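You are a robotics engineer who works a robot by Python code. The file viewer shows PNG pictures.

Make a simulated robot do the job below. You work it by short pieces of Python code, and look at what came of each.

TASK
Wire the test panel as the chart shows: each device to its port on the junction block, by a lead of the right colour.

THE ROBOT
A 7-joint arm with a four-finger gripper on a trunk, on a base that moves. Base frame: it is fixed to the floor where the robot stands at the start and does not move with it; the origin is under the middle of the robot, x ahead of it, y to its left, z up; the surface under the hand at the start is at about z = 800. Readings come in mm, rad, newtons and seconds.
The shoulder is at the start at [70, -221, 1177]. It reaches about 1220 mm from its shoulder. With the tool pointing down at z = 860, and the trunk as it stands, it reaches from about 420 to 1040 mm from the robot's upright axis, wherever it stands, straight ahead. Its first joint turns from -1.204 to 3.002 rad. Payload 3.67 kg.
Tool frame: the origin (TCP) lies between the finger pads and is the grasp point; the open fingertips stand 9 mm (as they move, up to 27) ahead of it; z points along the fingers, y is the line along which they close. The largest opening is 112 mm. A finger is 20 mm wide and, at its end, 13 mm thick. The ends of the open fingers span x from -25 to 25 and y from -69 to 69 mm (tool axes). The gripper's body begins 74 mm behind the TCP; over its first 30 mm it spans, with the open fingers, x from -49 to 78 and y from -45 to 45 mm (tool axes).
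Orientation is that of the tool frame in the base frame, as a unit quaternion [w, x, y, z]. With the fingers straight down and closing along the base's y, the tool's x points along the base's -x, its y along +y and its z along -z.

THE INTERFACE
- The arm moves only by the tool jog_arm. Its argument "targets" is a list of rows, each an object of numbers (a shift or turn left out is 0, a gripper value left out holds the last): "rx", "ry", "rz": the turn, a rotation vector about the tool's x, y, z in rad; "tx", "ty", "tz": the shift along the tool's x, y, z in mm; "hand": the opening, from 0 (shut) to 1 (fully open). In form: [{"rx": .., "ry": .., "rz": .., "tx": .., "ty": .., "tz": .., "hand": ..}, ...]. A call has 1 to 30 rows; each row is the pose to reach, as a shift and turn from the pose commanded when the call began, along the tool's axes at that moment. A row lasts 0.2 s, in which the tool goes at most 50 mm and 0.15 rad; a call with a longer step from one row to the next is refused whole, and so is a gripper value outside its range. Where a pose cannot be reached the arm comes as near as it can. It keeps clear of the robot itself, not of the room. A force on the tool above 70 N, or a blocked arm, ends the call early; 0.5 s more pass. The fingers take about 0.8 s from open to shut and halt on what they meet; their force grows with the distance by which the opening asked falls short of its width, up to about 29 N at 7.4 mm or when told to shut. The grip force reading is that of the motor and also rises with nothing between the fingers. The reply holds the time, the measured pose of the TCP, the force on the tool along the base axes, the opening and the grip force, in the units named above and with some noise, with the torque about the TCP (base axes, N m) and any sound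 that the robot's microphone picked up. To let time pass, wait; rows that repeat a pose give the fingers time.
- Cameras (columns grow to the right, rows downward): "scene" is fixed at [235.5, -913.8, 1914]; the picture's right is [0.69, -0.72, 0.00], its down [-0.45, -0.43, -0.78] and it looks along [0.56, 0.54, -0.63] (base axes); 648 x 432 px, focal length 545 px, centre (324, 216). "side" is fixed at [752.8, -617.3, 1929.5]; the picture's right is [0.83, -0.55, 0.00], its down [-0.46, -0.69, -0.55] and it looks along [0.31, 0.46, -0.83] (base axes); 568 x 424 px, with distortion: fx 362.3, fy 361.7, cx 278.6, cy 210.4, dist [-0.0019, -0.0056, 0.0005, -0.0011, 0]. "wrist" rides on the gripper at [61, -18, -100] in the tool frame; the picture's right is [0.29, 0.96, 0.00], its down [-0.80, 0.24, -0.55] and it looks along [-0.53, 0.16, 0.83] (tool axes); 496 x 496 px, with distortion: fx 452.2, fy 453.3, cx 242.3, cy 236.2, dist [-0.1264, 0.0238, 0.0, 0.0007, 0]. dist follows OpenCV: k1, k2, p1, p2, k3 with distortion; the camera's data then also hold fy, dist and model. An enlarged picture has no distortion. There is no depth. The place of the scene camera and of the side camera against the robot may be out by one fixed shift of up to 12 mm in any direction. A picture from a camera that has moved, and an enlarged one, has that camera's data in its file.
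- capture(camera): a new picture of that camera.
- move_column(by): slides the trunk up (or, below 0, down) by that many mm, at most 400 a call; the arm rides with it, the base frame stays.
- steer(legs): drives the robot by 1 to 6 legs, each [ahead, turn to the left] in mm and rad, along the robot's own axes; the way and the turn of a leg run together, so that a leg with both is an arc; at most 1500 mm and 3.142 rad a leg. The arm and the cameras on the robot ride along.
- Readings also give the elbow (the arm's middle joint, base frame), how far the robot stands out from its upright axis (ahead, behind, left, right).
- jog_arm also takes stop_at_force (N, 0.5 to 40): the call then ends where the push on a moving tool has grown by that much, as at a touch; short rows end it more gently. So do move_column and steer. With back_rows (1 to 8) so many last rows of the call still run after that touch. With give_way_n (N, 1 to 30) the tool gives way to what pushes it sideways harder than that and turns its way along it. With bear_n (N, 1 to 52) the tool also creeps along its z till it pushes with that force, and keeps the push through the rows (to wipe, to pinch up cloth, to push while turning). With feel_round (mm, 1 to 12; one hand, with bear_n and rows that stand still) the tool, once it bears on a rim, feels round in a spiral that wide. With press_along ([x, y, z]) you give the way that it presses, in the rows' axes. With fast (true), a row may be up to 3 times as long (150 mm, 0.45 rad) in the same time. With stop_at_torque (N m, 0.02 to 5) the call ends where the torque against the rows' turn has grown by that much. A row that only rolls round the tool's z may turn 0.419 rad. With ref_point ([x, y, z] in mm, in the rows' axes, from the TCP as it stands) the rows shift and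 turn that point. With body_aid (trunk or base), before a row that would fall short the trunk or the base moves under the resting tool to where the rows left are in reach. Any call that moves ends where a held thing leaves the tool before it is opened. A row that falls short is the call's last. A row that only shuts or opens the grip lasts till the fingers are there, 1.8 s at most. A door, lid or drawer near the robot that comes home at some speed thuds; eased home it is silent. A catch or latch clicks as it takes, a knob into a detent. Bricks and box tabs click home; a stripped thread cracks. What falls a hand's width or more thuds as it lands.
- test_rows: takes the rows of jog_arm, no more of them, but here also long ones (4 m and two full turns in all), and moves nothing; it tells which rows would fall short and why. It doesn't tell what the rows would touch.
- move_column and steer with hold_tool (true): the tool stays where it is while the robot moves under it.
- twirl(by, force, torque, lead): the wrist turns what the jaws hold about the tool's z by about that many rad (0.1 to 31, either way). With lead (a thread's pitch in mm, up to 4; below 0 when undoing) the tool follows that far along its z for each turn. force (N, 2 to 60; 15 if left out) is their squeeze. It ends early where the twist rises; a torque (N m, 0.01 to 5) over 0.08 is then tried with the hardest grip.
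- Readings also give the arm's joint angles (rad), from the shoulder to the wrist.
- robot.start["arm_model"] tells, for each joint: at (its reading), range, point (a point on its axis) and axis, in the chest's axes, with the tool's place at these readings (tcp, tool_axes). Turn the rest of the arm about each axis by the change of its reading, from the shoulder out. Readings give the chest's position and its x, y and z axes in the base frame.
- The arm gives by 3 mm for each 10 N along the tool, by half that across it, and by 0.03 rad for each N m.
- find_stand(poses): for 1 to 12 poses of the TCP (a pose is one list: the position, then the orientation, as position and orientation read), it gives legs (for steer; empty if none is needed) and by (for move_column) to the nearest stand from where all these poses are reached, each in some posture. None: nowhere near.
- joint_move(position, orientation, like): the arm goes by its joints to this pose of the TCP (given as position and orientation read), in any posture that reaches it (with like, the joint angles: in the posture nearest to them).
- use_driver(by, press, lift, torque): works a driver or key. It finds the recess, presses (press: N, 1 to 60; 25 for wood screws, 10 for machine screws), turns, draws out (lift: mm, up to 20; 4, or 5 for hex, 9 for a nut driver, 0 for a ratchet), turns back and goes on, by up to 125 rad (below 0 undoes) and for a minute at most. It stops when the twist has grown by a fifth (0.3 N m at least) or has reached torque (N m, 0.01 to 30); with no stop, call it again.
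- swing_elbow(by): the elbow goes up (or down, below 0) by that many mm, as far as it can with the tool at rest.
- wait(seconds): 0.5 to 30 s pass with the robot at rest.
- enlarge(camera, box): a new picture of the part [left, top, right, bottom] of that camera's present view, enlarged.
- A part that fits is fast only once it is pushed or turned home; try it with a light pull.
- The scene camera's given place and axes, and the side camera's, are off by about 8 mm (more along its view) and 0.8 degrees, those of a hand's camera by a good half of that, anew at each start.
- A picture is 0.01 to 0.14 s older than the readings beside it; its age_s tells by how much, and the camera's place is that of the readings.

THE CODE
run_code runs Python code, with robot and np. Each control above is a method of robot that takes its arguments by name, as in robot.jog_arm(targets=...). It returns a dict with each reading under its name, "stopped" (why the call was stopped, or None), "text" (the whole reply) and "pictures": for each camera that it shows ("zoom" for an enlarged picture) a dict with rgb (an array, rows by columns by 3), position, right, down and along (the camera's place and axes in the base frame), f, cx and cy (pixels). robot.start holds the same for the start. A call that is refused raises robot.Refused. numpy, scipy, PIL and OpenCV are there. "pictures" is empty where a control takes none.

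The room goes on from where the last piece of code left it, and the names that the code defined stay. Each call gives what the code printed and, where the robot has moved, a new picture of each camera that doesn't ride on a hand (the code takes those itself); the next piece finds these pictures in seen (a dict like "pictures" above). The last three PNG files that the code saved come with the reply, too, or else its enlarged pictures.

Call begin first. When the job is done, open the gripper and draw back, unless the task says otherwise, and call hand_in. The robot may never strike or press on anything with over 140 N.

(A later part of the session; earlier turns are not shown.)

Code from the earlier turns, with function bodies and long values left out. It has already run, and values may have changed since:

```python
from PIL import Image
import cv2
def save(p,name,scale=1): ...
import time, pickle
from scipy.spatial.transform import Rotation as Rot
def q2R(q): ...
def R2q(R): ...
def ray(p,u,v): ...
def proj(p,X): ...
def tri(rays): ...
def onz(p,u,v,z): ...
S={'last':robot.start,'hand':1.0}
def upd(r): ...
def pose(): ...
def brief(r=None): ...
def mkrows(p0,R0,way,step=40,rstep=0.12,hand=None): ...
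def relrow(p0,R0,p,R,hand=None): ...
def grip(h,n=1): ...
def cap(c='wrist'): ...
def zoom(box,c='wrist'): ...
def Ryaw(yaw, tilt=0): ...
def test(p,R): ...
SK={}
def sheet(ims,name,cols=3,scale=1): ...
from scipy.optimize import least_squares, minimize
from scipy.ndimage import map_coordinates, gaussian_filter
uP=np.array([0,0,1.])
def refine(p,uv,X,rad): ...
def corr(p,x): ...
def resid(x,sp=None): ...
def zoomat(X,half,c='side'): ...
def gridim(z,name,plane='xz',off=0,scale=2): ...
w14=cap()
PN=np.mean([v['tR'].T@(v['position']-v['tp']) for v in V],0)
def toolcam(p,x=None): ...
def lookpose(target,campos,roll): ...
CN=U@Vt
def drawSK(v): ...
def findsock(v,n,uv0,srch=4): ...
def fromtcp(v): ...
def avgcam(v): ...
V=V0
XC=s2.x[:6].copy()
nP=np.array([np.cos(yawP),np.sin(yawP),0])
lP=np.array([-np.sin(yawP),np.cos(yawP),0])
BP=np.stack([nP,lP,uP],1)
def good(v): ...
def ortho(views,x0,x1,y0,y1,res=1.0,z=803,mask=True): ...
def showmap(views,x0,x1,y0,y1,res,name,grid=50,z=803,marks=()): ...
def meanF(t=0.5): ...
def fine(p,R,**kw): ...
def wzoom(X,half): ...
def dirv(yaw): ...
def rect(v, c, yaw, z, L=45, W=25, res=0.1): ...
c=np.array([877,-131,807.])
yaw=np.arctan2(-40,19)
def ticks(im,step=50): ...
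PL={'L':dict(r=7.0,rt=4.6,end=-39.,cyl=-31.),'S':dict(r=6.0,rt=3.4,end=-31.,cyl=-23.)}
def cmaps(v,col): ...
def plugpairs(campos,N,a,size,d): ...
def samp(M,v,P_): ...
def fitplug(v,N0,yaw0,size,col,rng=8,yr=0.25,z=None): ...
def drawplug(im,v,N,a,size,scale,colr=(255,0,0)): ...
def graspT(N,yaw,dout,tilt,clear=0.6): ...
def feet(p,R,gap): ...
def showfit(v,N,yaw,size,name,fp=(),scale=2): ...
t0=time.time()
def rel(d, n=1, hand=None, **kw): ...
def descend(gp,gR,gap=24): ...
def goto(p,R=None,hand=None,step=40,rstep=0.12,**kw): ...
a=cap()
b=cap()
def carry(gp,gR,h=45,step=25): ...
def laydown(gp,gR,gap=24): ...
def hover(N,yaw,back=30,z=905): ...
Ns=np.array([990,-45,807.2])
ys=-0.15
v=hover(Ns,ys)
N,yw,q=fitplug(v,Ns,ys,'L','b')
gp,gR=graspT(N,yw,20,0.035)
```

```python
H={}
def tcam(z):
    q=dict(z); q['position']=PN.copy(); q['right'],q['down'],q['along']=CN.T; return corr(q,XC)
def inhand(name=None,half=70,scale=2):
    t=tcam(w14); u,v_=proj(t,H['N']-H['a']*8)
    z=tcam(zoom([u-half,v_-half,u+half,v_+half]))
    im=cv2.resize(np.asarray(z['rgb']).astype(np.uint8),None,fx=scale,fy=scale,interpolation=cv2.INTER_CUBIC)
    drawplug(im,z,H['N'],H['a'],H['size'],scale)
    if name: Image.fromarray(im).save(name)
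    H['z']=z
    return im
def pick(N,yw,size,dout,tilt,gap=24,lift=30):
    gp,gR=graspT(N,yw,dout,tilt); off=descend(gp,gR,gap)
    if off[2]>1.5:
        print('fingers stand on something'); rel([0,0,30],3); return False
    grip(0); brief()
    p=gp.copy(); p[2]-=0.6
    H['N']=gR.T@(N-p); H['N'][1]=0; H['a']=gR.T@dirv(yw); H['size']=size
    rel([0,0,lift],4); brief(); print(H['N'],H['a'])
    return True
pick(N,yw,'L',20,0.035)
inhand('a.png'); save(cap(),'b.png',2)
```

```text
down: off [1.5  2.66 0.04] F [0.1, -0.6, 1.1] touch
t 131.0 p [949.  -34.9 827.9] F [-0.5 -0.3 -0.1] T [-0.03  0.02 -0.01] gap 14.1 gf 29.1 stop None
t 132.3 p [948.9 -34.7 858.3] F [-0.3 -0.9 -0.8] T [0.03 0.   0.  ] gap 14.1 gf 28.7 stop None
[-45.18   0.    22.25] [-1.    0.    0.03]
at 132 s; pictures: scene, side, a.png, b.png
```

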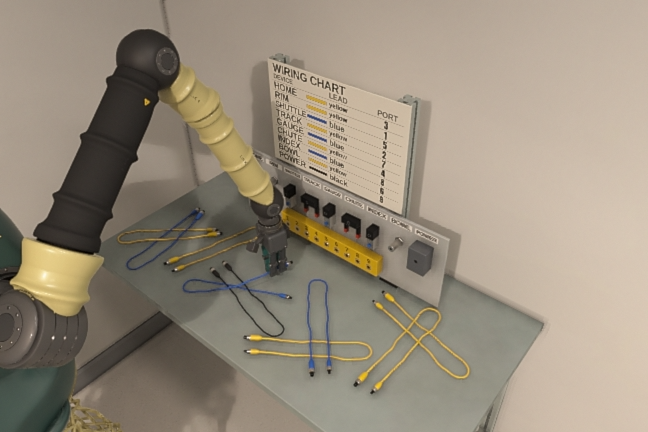

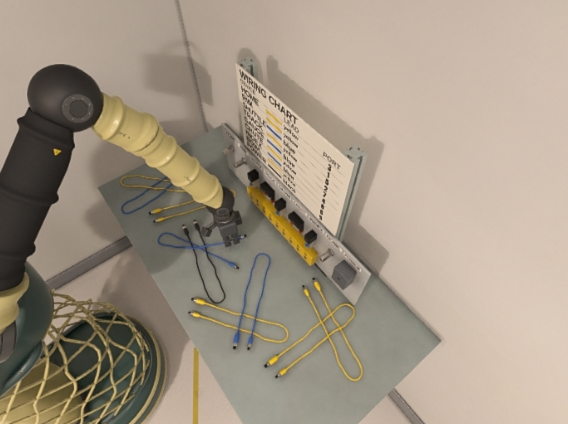

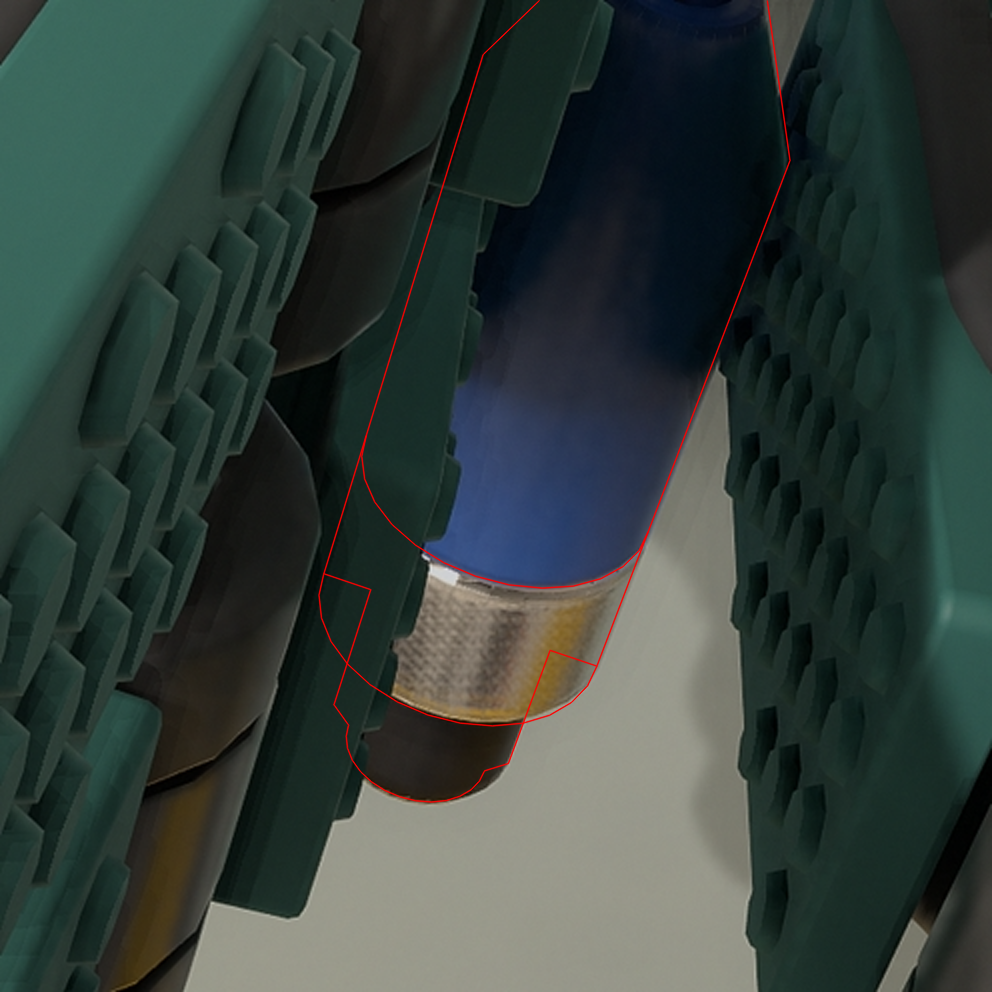

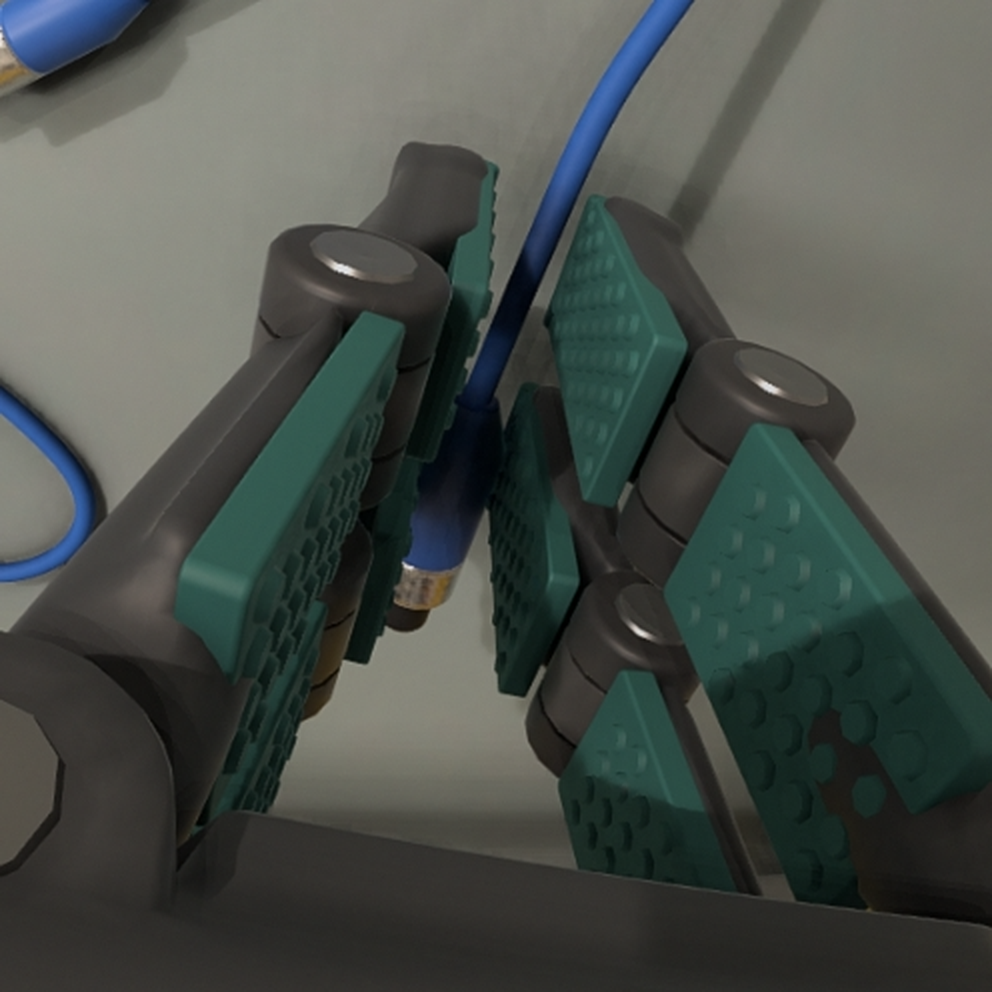

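```python
def insR(roll=0,pitch=0):
    a=H['a']/np.linalg.norm(H['a']); y=np.array([0,1,0.]); y=y-a*(a@y); y/=np.linalg.norm(y)
    Bt=np.stack([a,y,np.cross(a,y)],1)
    return Rot.from_rotvec(nP*roll).as_matrix()@Rot.from_rotvec(-lP*pitch).as_matrix()@BP@Bt.T
def insP(n,R,back,off=(0,0)): return SK[n]-nP*back+lP*off[0]+uP*off[1]-R@H['N']
def nutpos(n):
    p,R=pose(); return (p+R@H['N']-SK[n])@BP
def circ(im,v,X,r,scale,colr=(0,255,0)):
    P_=np.array([X+(lP*np.cos(t)+uP*np.sin(t))*r for t in np.linspace(0,6.283,40)])
    cv2.polylines(im,[np.round(((proj(v,P_)+.5)*scale-.5)*8).astype(np.int32)],False,colr,1,cv2.LINE_AA,3)
def alignview(n,name,half=60,scale=2):
    t=tcam(w14); u,v_=proj(t,H['N']+H['a']*8)
    z=zoom([u-half,v_-half,u+half,v_+half]); zt=tcam(z); zw=good(z)
    im=cv2.resize(np.asarray(z['rgb']).astype(np.uint8),None,fx=scale,fy=scale,interpolation=cv2.INTER_CUBIC)
    drawplug(im,zt,H['N'],H['a'],H['size'],scale)
    circ(im,zw,SK[n],PL[H['size']]['rt']+0.2,scale)
    if n.isdigit(): circ(im,zw,SK[n],10,scale)
    H['z']=z
    if name: Image.fromarray(im).save(name)
    return im
R=insR(); print(R,insP('7',R,15))
p=insP('7',R,50); print(test(p,R))
carry(p,R,h=0); fine(p,R); goto(insP('7',R,15),R,step=15); upd(robot.wait(seconds=0.5)); brief(); print(nutpos('7'),S['last']['joint angles'])
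alignview('7','a.png')
save(zoomat(SK['7']+[-20,0,50],45,'side'),'b.png',2); save(zoomat(SK['7']+[-20,0,50],50,'scene'),'c.png',2)
```

```text
[[-1.   -0.06  0.03]
 [-0.06  1.    0.  ]
 [-0.03  0.   -1.  ]] [1046.71 -166.04  880.82]
every row is in reach
t 137.4 p [1046.8 -166.8  881.8] F [ 0.  -0.1 -0.7] T [-0.02 -0.01  0.01] gap 14.1 gf 29.0 stop None
[-14.97  -0.31   0.94] [2.271, 0.117, -0.276, 1.726, 0.291, -0.534, -0.361]
at 137 s; pictures: scene, side, a.png, b.png, c.png
```

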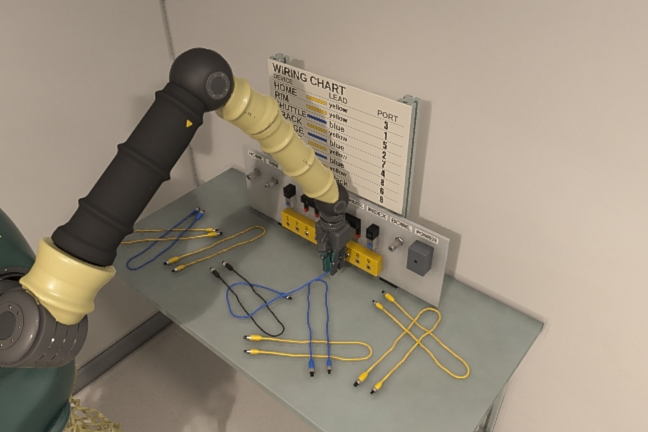

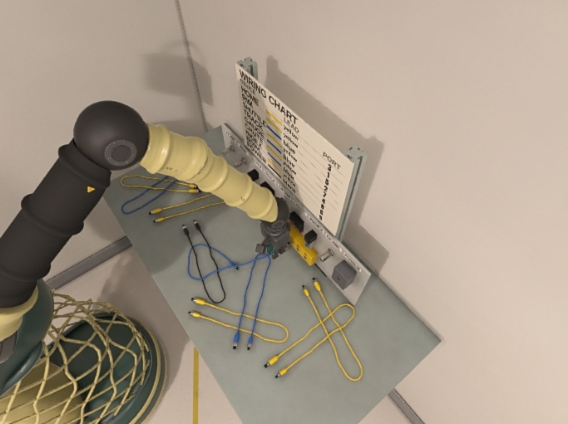

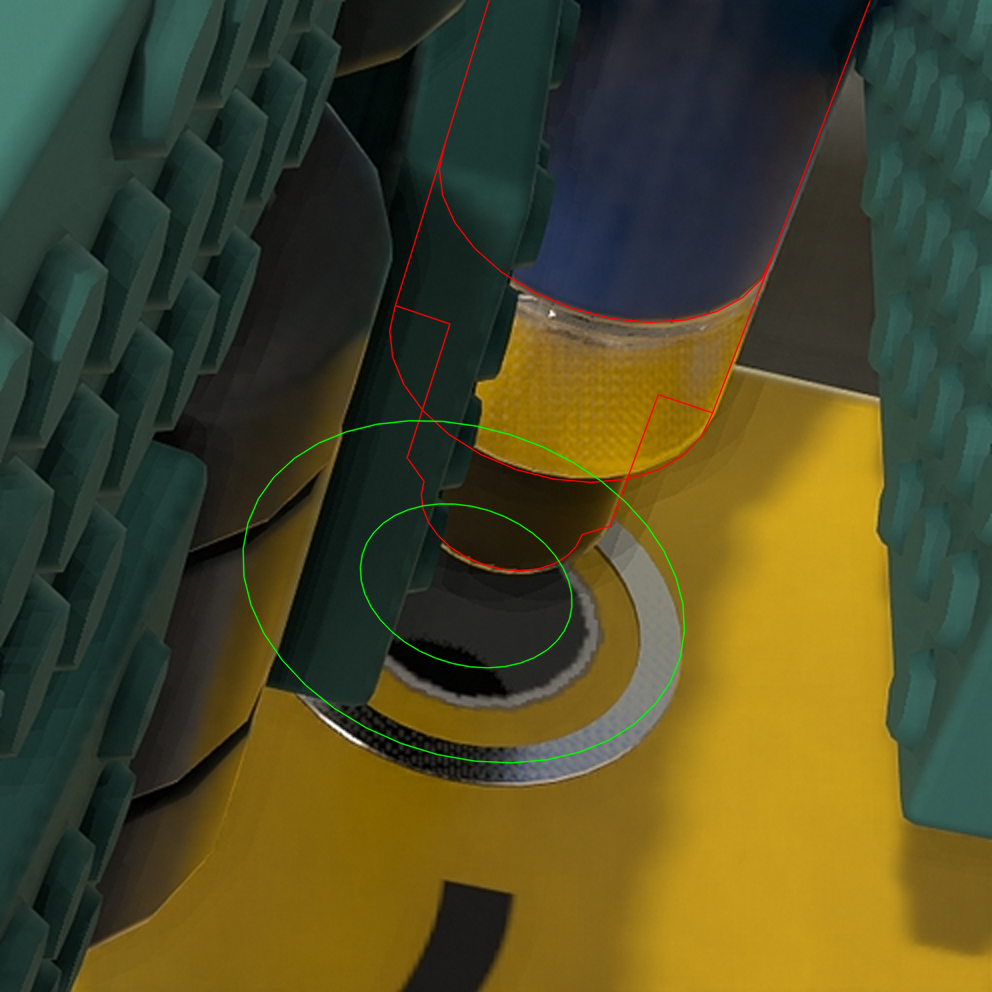

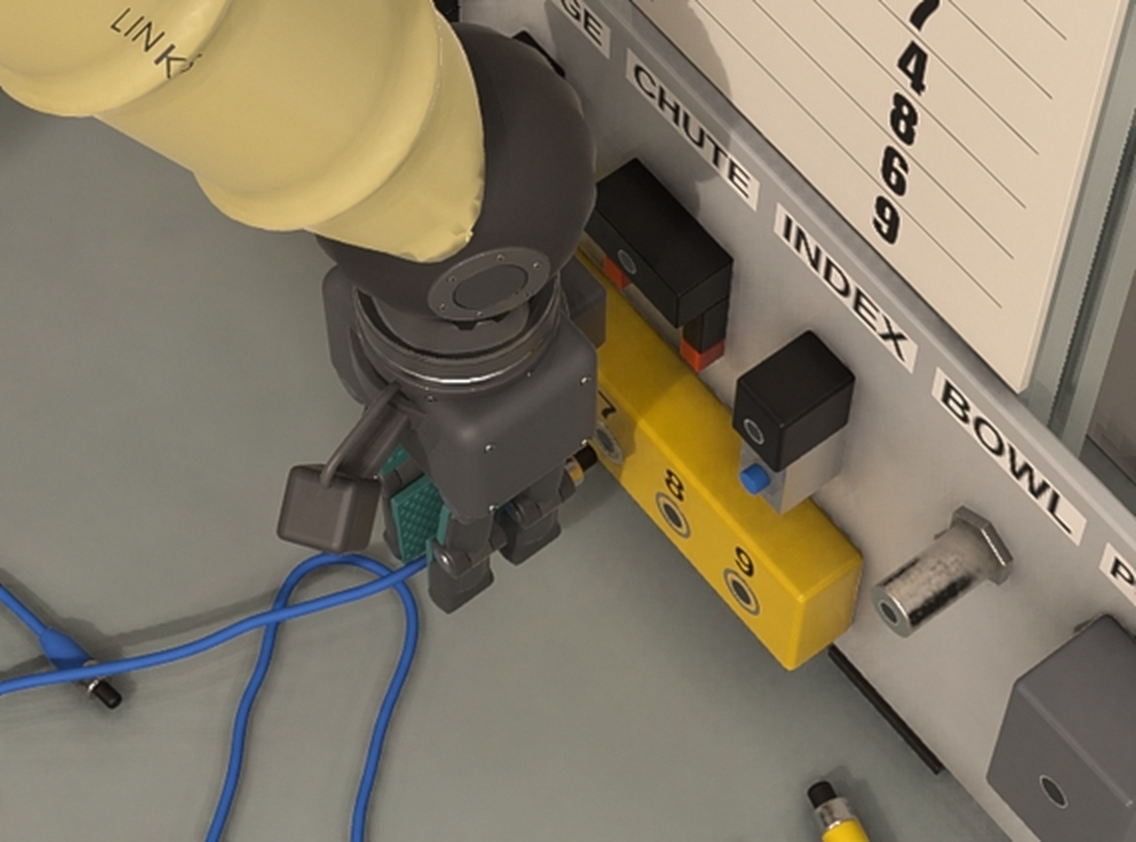

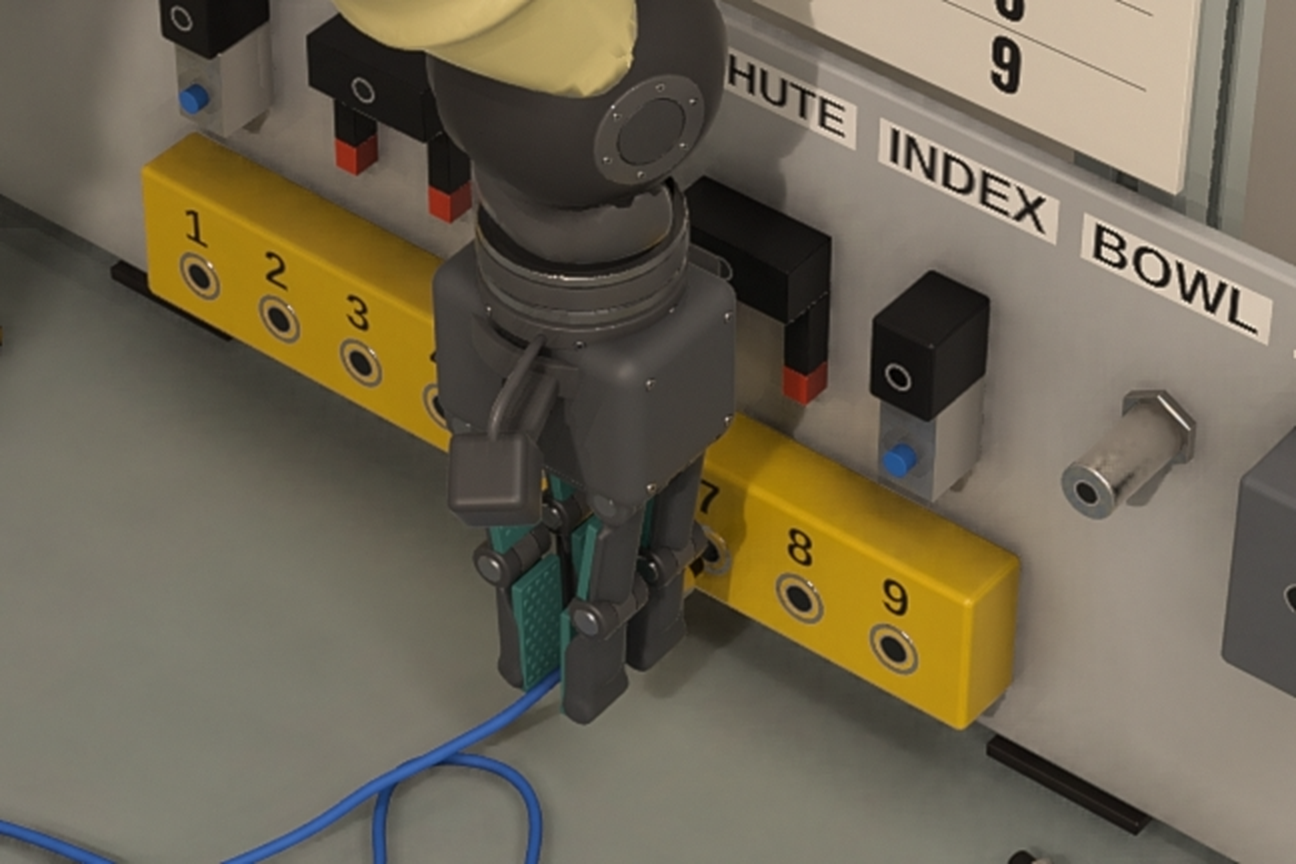

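```python
def sockrect(zw,X,half=13,res=0.1):
    a=np.arange(-half,half,res); A,B=np.meshgrid(a,a)
    Pw=X-A[...,None]*lP-B[...,None]*uP
    uv=proj(zw,Pw.reshape(-1,3)).reshape(A.shape+(2,)).astype(np.float32)
    return cv2.remap(np.asarray(zw['rgb']).astype(np.uint8),uv[...,0],uv[...,1],cv2.INTER_CUBIC),uv
ims=[]
for vi,n in [(5,'4'),(5,'TRACK'),(5,'GAUGE'),(8,'RIM'),(2,'POWER'),(4,'POWER')]:
    g_=good(V[vi]); im,_=sockrect(g_,SK[n]); ims.append(im)
    c_,f_=findsock(V[vi],n,proj(g_,SK[n]),2)
    o,d_=ray(g_,*c_); Xc=o+d_*((SK[n]-o)@nP)/(d_@nP); im,_=sockrect(g_,Xc)
    pol=cv2.warpPolar(im,(130,180),(130,130),130,cv2.WARP_POLAR_LINEAR).astype(float).mean(0)
    gr=np.linalg.norm(np.gradient(pol,axis=0),axis=1)
    from scipy.signal import find_peaks
    pk,_=find_peaks(gaussian_filter(gr,1),height=0.8); print(n,pk/10,gr[pk])
ims.append(sockrect(good(H['z']),SK['7'])[0])
sheet(ims,'a.png',4,1.5)
```

```text
4 [3.8 5.1 7.8 9.7] [ 1.25 12.98  3.79  4.1 ]
TRACK [ 2.5  3.7  4.6  5.6 11.1 11.8] [ 1.08 17.51 16.21  1.51  1.43  1.14]
GAUGE [ 2.6  3.7  4.6  5.7 11.6 12. ] [ 1.43 19.39 19.23  1.44  1.3   1.45]
RIM [2.6 3.7 4.7 8.8 9.8] [ 1.58 17.31  3.97  4.69  3.79]
POWER [3.5 4.8 6. ] [ 1.47 11.78  6.44]
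POWER [3.5 4.9 6. ] [ 1.   10.95  5.98]
at 137 s; pictures: a.png
```

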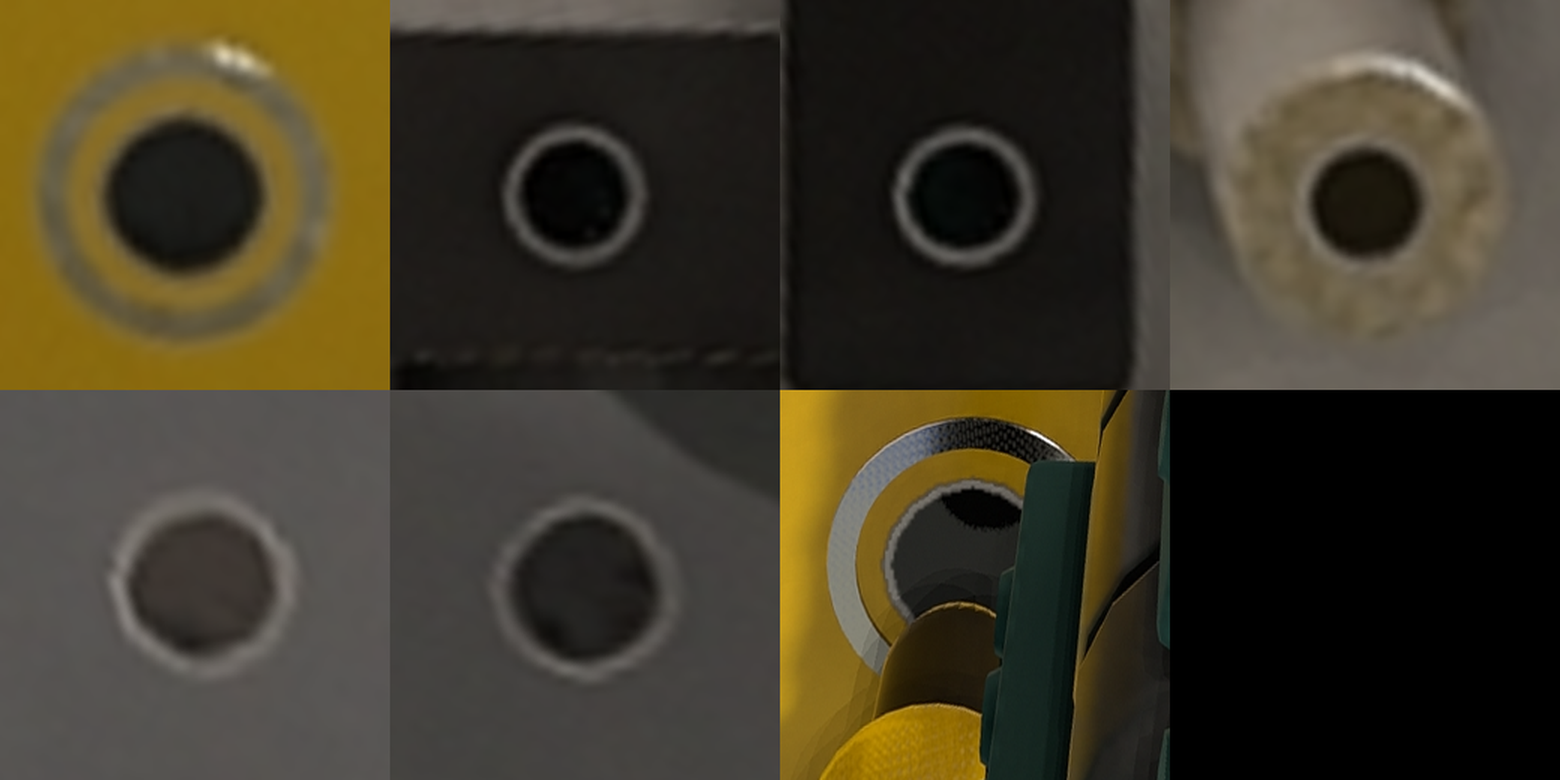

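```python
def avgpose(z):
    a=avgcam(z); C=np.stack([a['right'],a['down'],a['along']],1); U,_,Vt=np.linalg.svd(C); Rt=U@Vt@CN.T
    return a['position']-Rt@PN,Rt
def ringfit(z,n,rng=3.0,ang=(75,205)):
    zw=good(z); im,_=sockrect(zw,SK[n],14)
    radii=[5.1,5.7,7.8,9.6] if n.isdigit() else ([4.9,6.0] if n=='POWER' else [3.7,4.6])
    f=np.sqrt(gaussian_filter(im.astype(float),(1.2,1.2,0))); gy,gx=np.gradient(f,axis=(0,1))
    th=np.radians(np.linspace(*ang,50)); cs,sn=np.cos(th),-np.sin(th)
    def score(c):
        s=0
        for r in radii:
            xy=[140+c[1]*10+sn*r*10,140+c[0]*10+cs*r*10]
            gr=np.stack([map_coordinates(gx[...,k],xy,order=1)*cs+map_coordinates(gy[...,k],xy,order=1)*sn for k in range(3)])
            s+=np.mean(np.sqrt(np.linalg.norm(gr,axis=0)))
        return -s
    g=np.arange(-rng,rng+.01,0.25); b=min((score((i,j)),i,j) for i in g for j in g)
    r=minimize(score,np.array(b[1:]),method='Nelder-Mead',options=dict(initial_simplex=np.array(b[1:])+np.array([[0,0],[.1,0],[0,.1]]),xatol=0.01))
    X=SK[n]-r.x[0]*lP-r.x[1]*uP
    pt,Rt=avgpose(z); tip=pt+Rt@(H['N']+H['a']*9)
    return X,(X-tip)@BP,-r.fun
def align(n,name=None,half=60):
    im=alignview(n,None,half); z=H['z']; X,e,q=ringfit(z,n)
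    for r in ([5.1,9.6] if n.isdigit() else ([4.9,6.0] if n=='POWER' else [3.7,4.6])): circ(im,good(z),X,r,2,(0,255,255))
    if name: Image.fromarray(im).save(name)
    print('socket vs model',(X-SK[n])@BP,'nose->socket',e,'q',round(q,2))
    return e,im
e,_=align('7','a.png')
rel(lP*e[1]+uP*e[2]+nP*(e[0]-3),2); upd(robot.wait(seconds=0.5))
e,_=align('7','b.png')
```

```text
socket vs model [-0.    0.3   1.33] nose->socket [5.88 0.07 0.42] q 4.55
socket vs model [ 0.   -0.46  0.82] nose->socket [ 3.44  0.05 -0.25] q 4.57
at 139 s; pictures: scene, side, a.png, b.png
```

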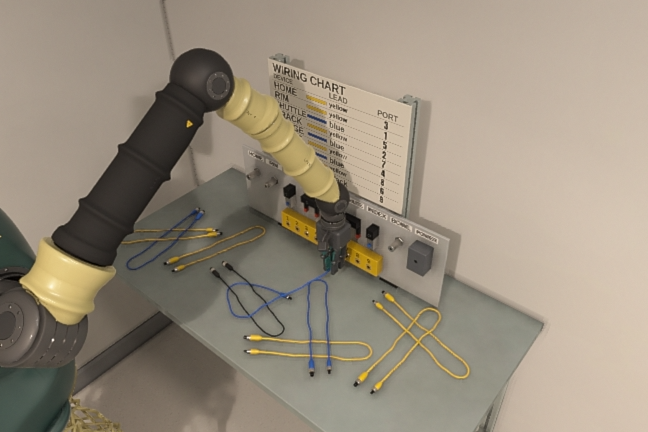

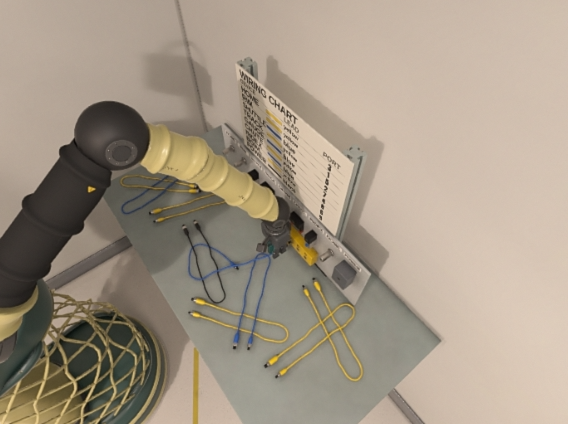

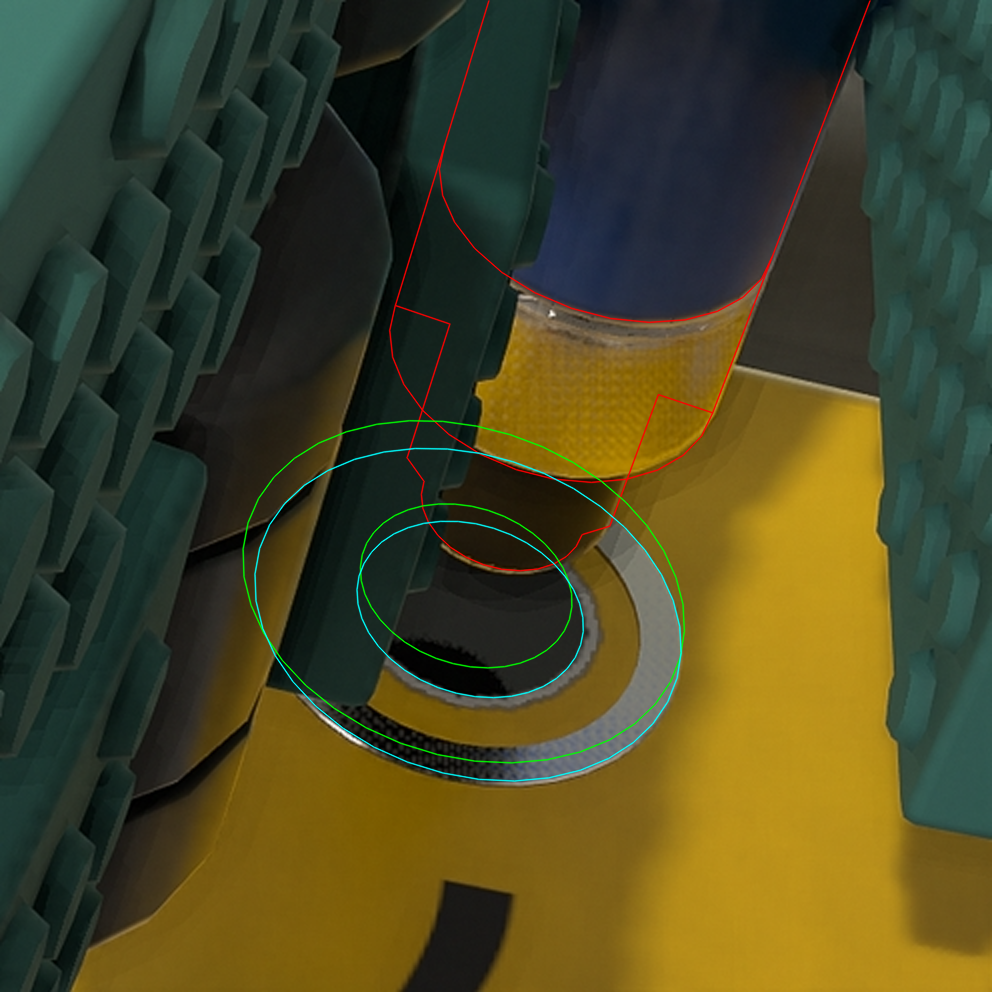

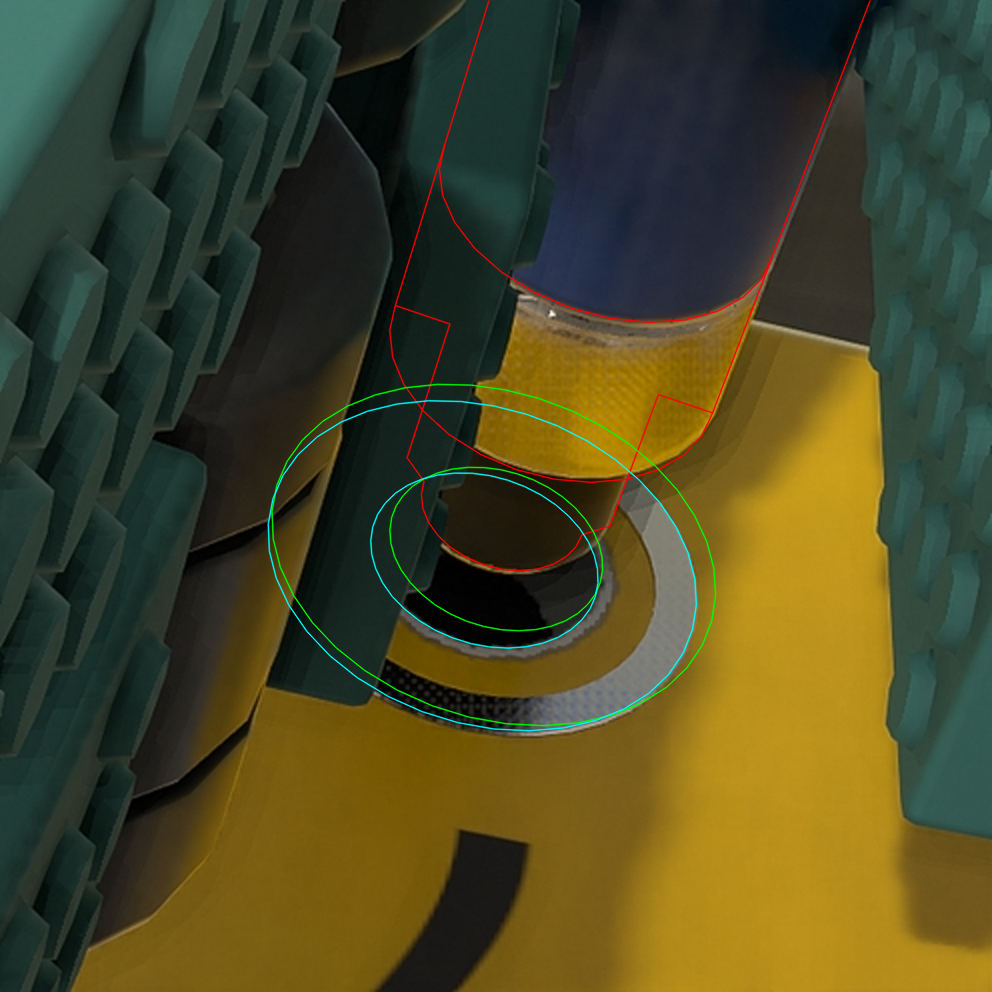

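```python
def step(d,n=3):
    _,R=pose(); t=R.T@np.array(d,float); row=dict(tx=float(t[0]),ty=float(t[1]),tz=float(t[2]))
    r=upd(robot.jog_arm(targets=[row]*n)); return r,np.array(r.get('mean force',r['ft_force']))@BP
def extra(r): return {k:v for k,v in r.items() if k not in robot.start and k not in('mean force',"joints allow a turn about the tool's z of")}
cum=0
for i in range(16):
    r,F=step(nP*1.0); cum+=1
    print(cum,nutpos('7'),F,np.array(r['ft_torque']),r['finger_gap'],r['stopped'],extra(r))
    if np.linalg.norm(F)>12: break
alignview('7','a.png');
save(zoomat(SK['7']+[-20,0,50],36,'side'),'b.png',2)
```

```text
1 [-11.39   0.97   0.34] [ 0.03 -0.23 -0.24] [0.02 0.01 0.02] 14.1 None {}
2 [-10.74   0.13   1.24] [0.29 0.71 0.1 ] [ 0.04 -0.01 -0.04] 14.1 None {}
3 [-9.1   0.73  0.04] [ 0.16 -0.14 -0.48] [ 0.    0.   -0.03] 14.1 None {}
4 [-7.22 -0.23 -0.23] [-0.79  1.93 -0.67] [0.07 0.07 0.11] 14.1 None {}
5 [-7.16 -0.23 -0.13] [-0.74  2.03 -1.32] [0.04 0.06 0.13] 14.1 None {}
6 [-6.36 -0.18  0.47] [-1.97  1.74 -1.59] [0.07 0.12 0.11] 14.1 None {}
7 [-7.32 -0.52  1.78] [-3.42  2.5  -1.4 ] [0.1  0.14 0.09] 14.1 None {}
8 [-6.82 -0.45  1.68] [-4.97  2.21 -0.34] [0.   0.13 0.09] 14.1 None {}
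9 [-5.38 -0.59  1.07] [-6.25  3.21  0.27] [0.06 0.12 0.17] 14.1 None {}
10 [-5.38 -0.59  1.07] [-6.07  2.99 -0.1 ] [0.1  0.13 0.23] 14.1 None {}
11 [-4.39  0.55 -0.41] [-7.7   3.61 -0.17] [0.04 0.17 0.17] 14.1 None {}
12 [-3.72  0.1  -0.71] [-9.86  2.66  0.42] [0.05 0.16 0.15] 14.1 None {}
13 [-3.68  0.1  -0.62] [-9.67  2.89  0.76] [0.02 0.17 0.12] 14.1 None {}
14 [-3.56  0.09 -0.7 ] [-10.25   3.     0.14] [0.04 0.21 0.15] 14.1 None {}
15 [-0.92  0.03 -1.41] [-9.13  2.79 -0.29] [0.01 0.18 0.14] 14.1 None {}
16 [ 0.34 -1.55 -1.4 ] [-9.06  2.84 -0.68] [0.03 0.2  0.15] 14.1 None {'heard': 'snap'}
at 150 s; pictures: scene, side, a.png, b.png
```

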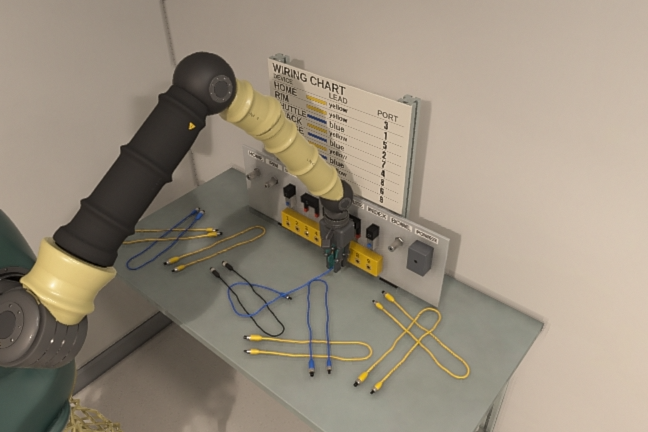

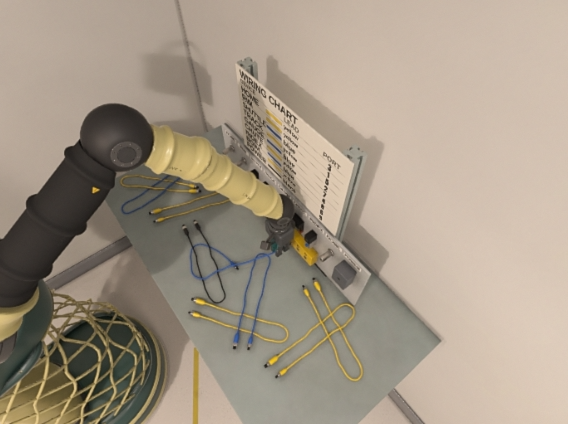

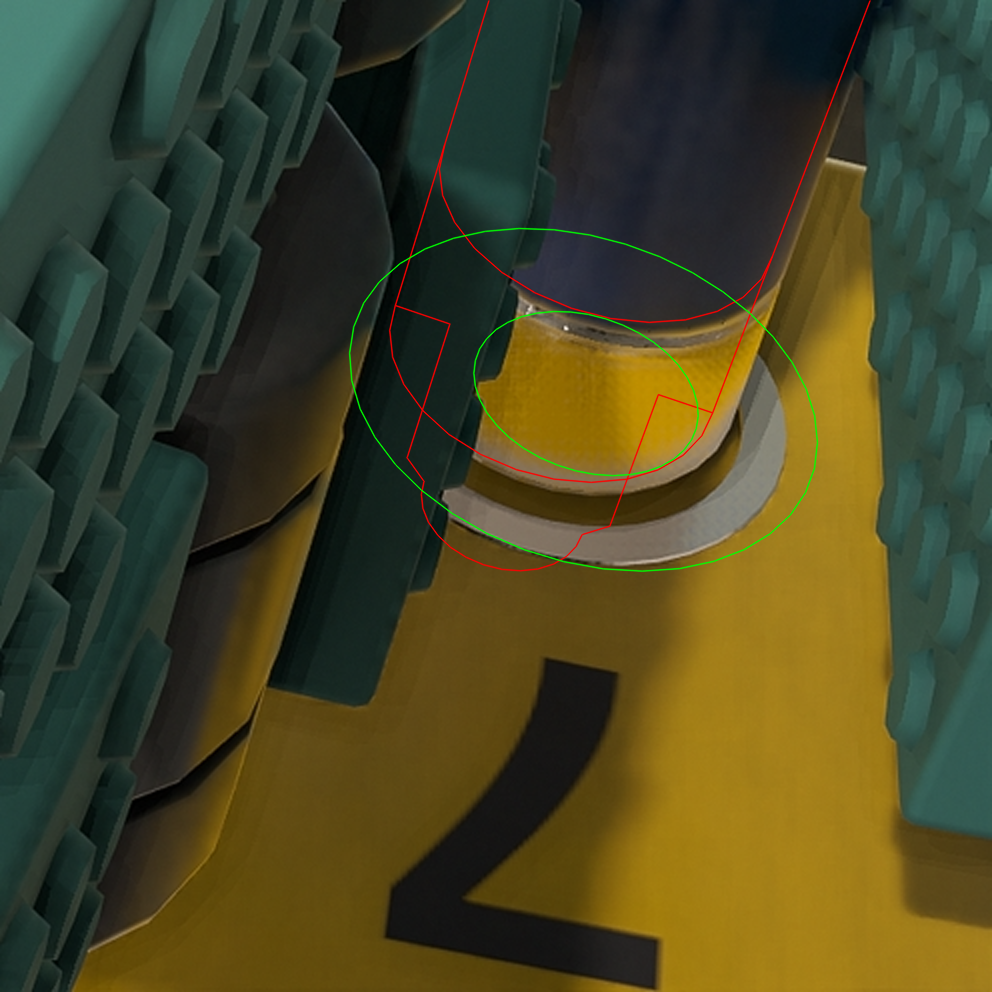

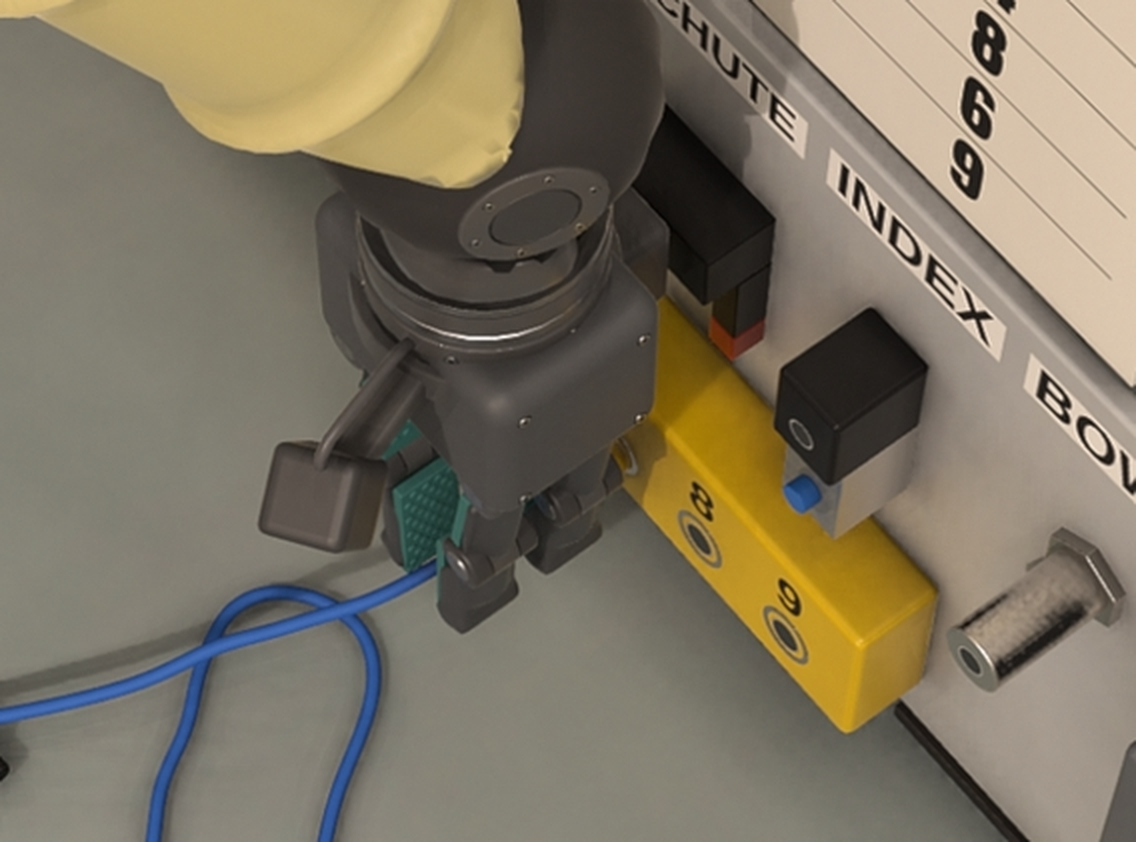

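```python
for i in range(4):
    r,F=step(nP*1.0); print(nutpos('7'),F,np.array(r['ft_torque']),r['finger_gap'],r['stopped'],extra(r))
    if np.linalg.norm(F)>15: break
a=alignview('7',None,60,1)
for i in range(12):
    r,F=step(-nP*1.0); print(nutpos('7'),F,np.array(r['ft_torque']),r['finger_gap'],r['stopped'],extra(r))
    if F[0]>3.5: break
b=alignview('7',None,60,1); sheet([a,b],'a.png',2,1.5)
```

```text
[ 0.73 -0.47 -0.28] [-10.33   3.16  -2.57] [0.01 0.33 0.12] 14.1 None {}
[ 0.77 -0.58 -0.18] [-14.02   4.47  -2.67] [0.06 0.4  0.21] 14.1 None {}
[ 0.89 -0.39 -0.08] [-15.99   4.46  -1.92] [0.03 0.39 0.15] 14.1 None {}
[ 0.79 -0.33 -0.18] [-12.25   2.84  -2.23] [0.06 0.39 0.11] 14.1 None {}
[ 0.89 -0.19 -0.09] [-8.4   2.41 -2.76] [0.08 0.29 0.09] 14.1 None {}
[ 0.93 -0.19 -0.  ] [-8.5   2.47 -2.49] [0.04 0.3  0.1 ] 14.1 None {}
[ 0.83 -0.41 -0.11] [-4.33  1.96 -3.26] [0.02 0.22 0.09] 14.1 None {}
[ 0.86 -0.37 -0.01] [-1.61  3.48 -3.02] [0.05 0.21 0.15] 14.1 None {}
[ 0.85 -0.28  0.07] [ 0.4   2.99 -3.36] [0.05 0.13 0.14] 14.1 None {}
[ 0.8  -0.31  0.06] [ 3.36  2.75 -3.76] [0.05 0.09 0.09] 14.1 None {}
[ 0.83 -0.23  0.15] [ 5.51  2.93 -3.94] [0.05 0.06 0.14] 14.1 None {}
at 158 s; pictures: scene, side, a.png
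```

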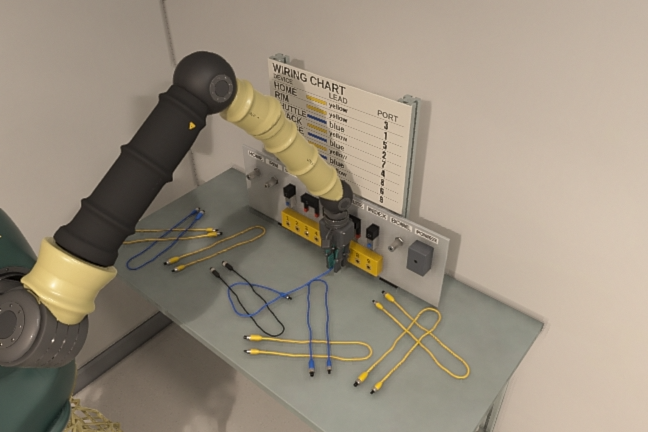

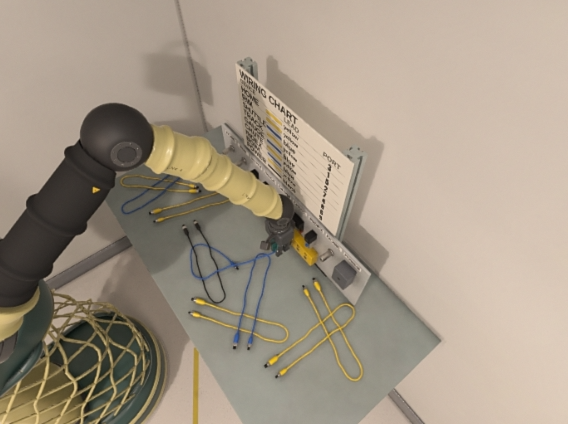

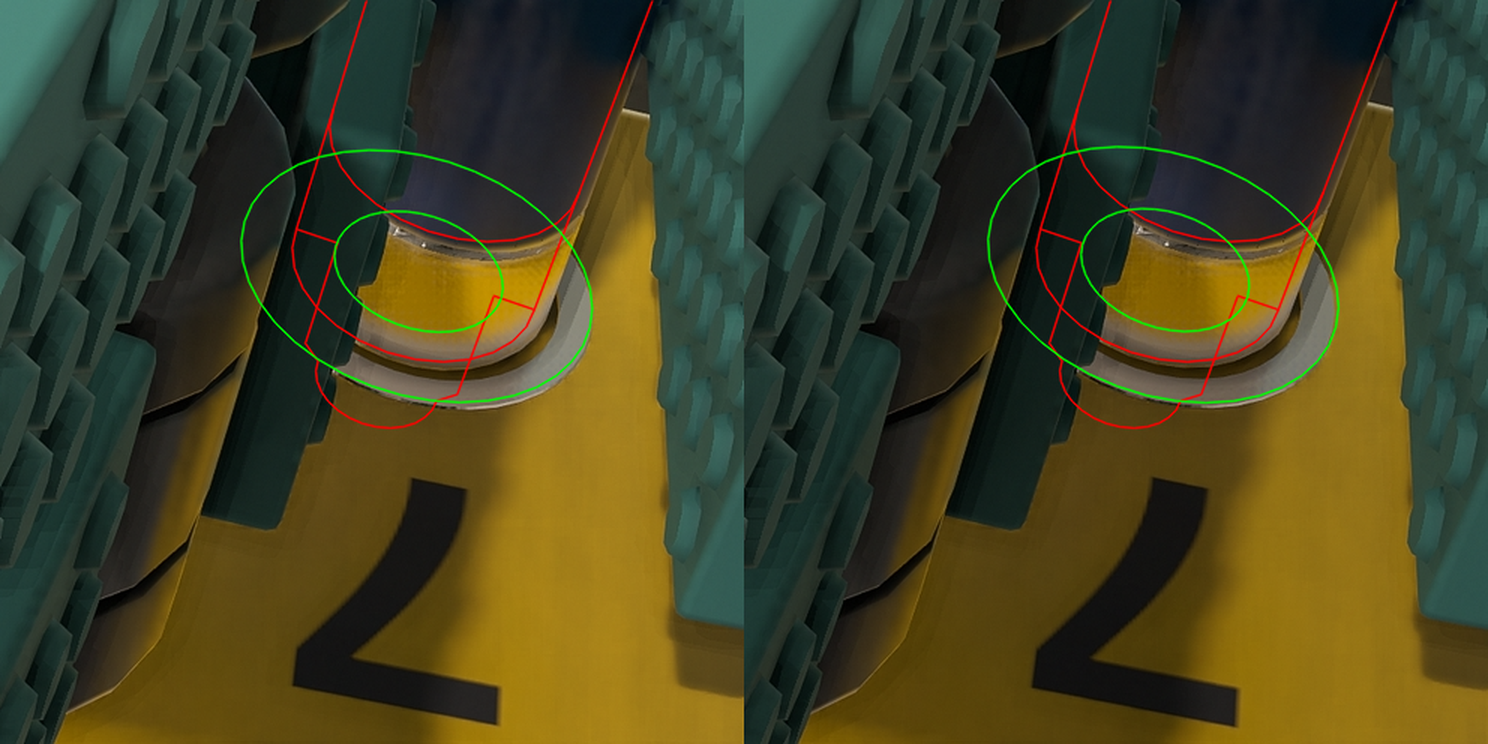

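```python
def release(gap=22):
    grip(gap/112,2); rel(-nP*8+uP*20,3); rel(-nP*45+uP*40,3); brief()
r,F=step(nP*2+lP*0.7-uP*0.8); print(F)
release()
def survey(pts,name='a.png',box=(620,1150,-600,520),res=0.7,tilt=-0.3):
    vs=[]
    for p in pts:
        r=goto(p,Ryaw(-0.2,tilt),hand=1); upd(robot.wait(seconds=0.5)); vs.append(good(cap()))
    showmap(vs,*box,res,name); return vs
goto([950,-150,1050],Ryaw(0,0))
TV=survey([[850,-230,1120],[850,60,1120]]); print(S['last']['joint angles'],S['last']['elbow'])
```

```text
[ 3.59  2.46 -1.49]
t 161.9 p [1009.5 -169.6  942.1] F [ 0.4 -0.1  0.3] T [-0.04  0.03 -0.03] gap 21.7 gf 0.1 stop None
[2.737, -0.195, -0.063, 1.958, 0.367, -1.091, 0.197] [545.4, 21.1, 1641.8]
at 167 s; pictures: scene, side, a.png
```

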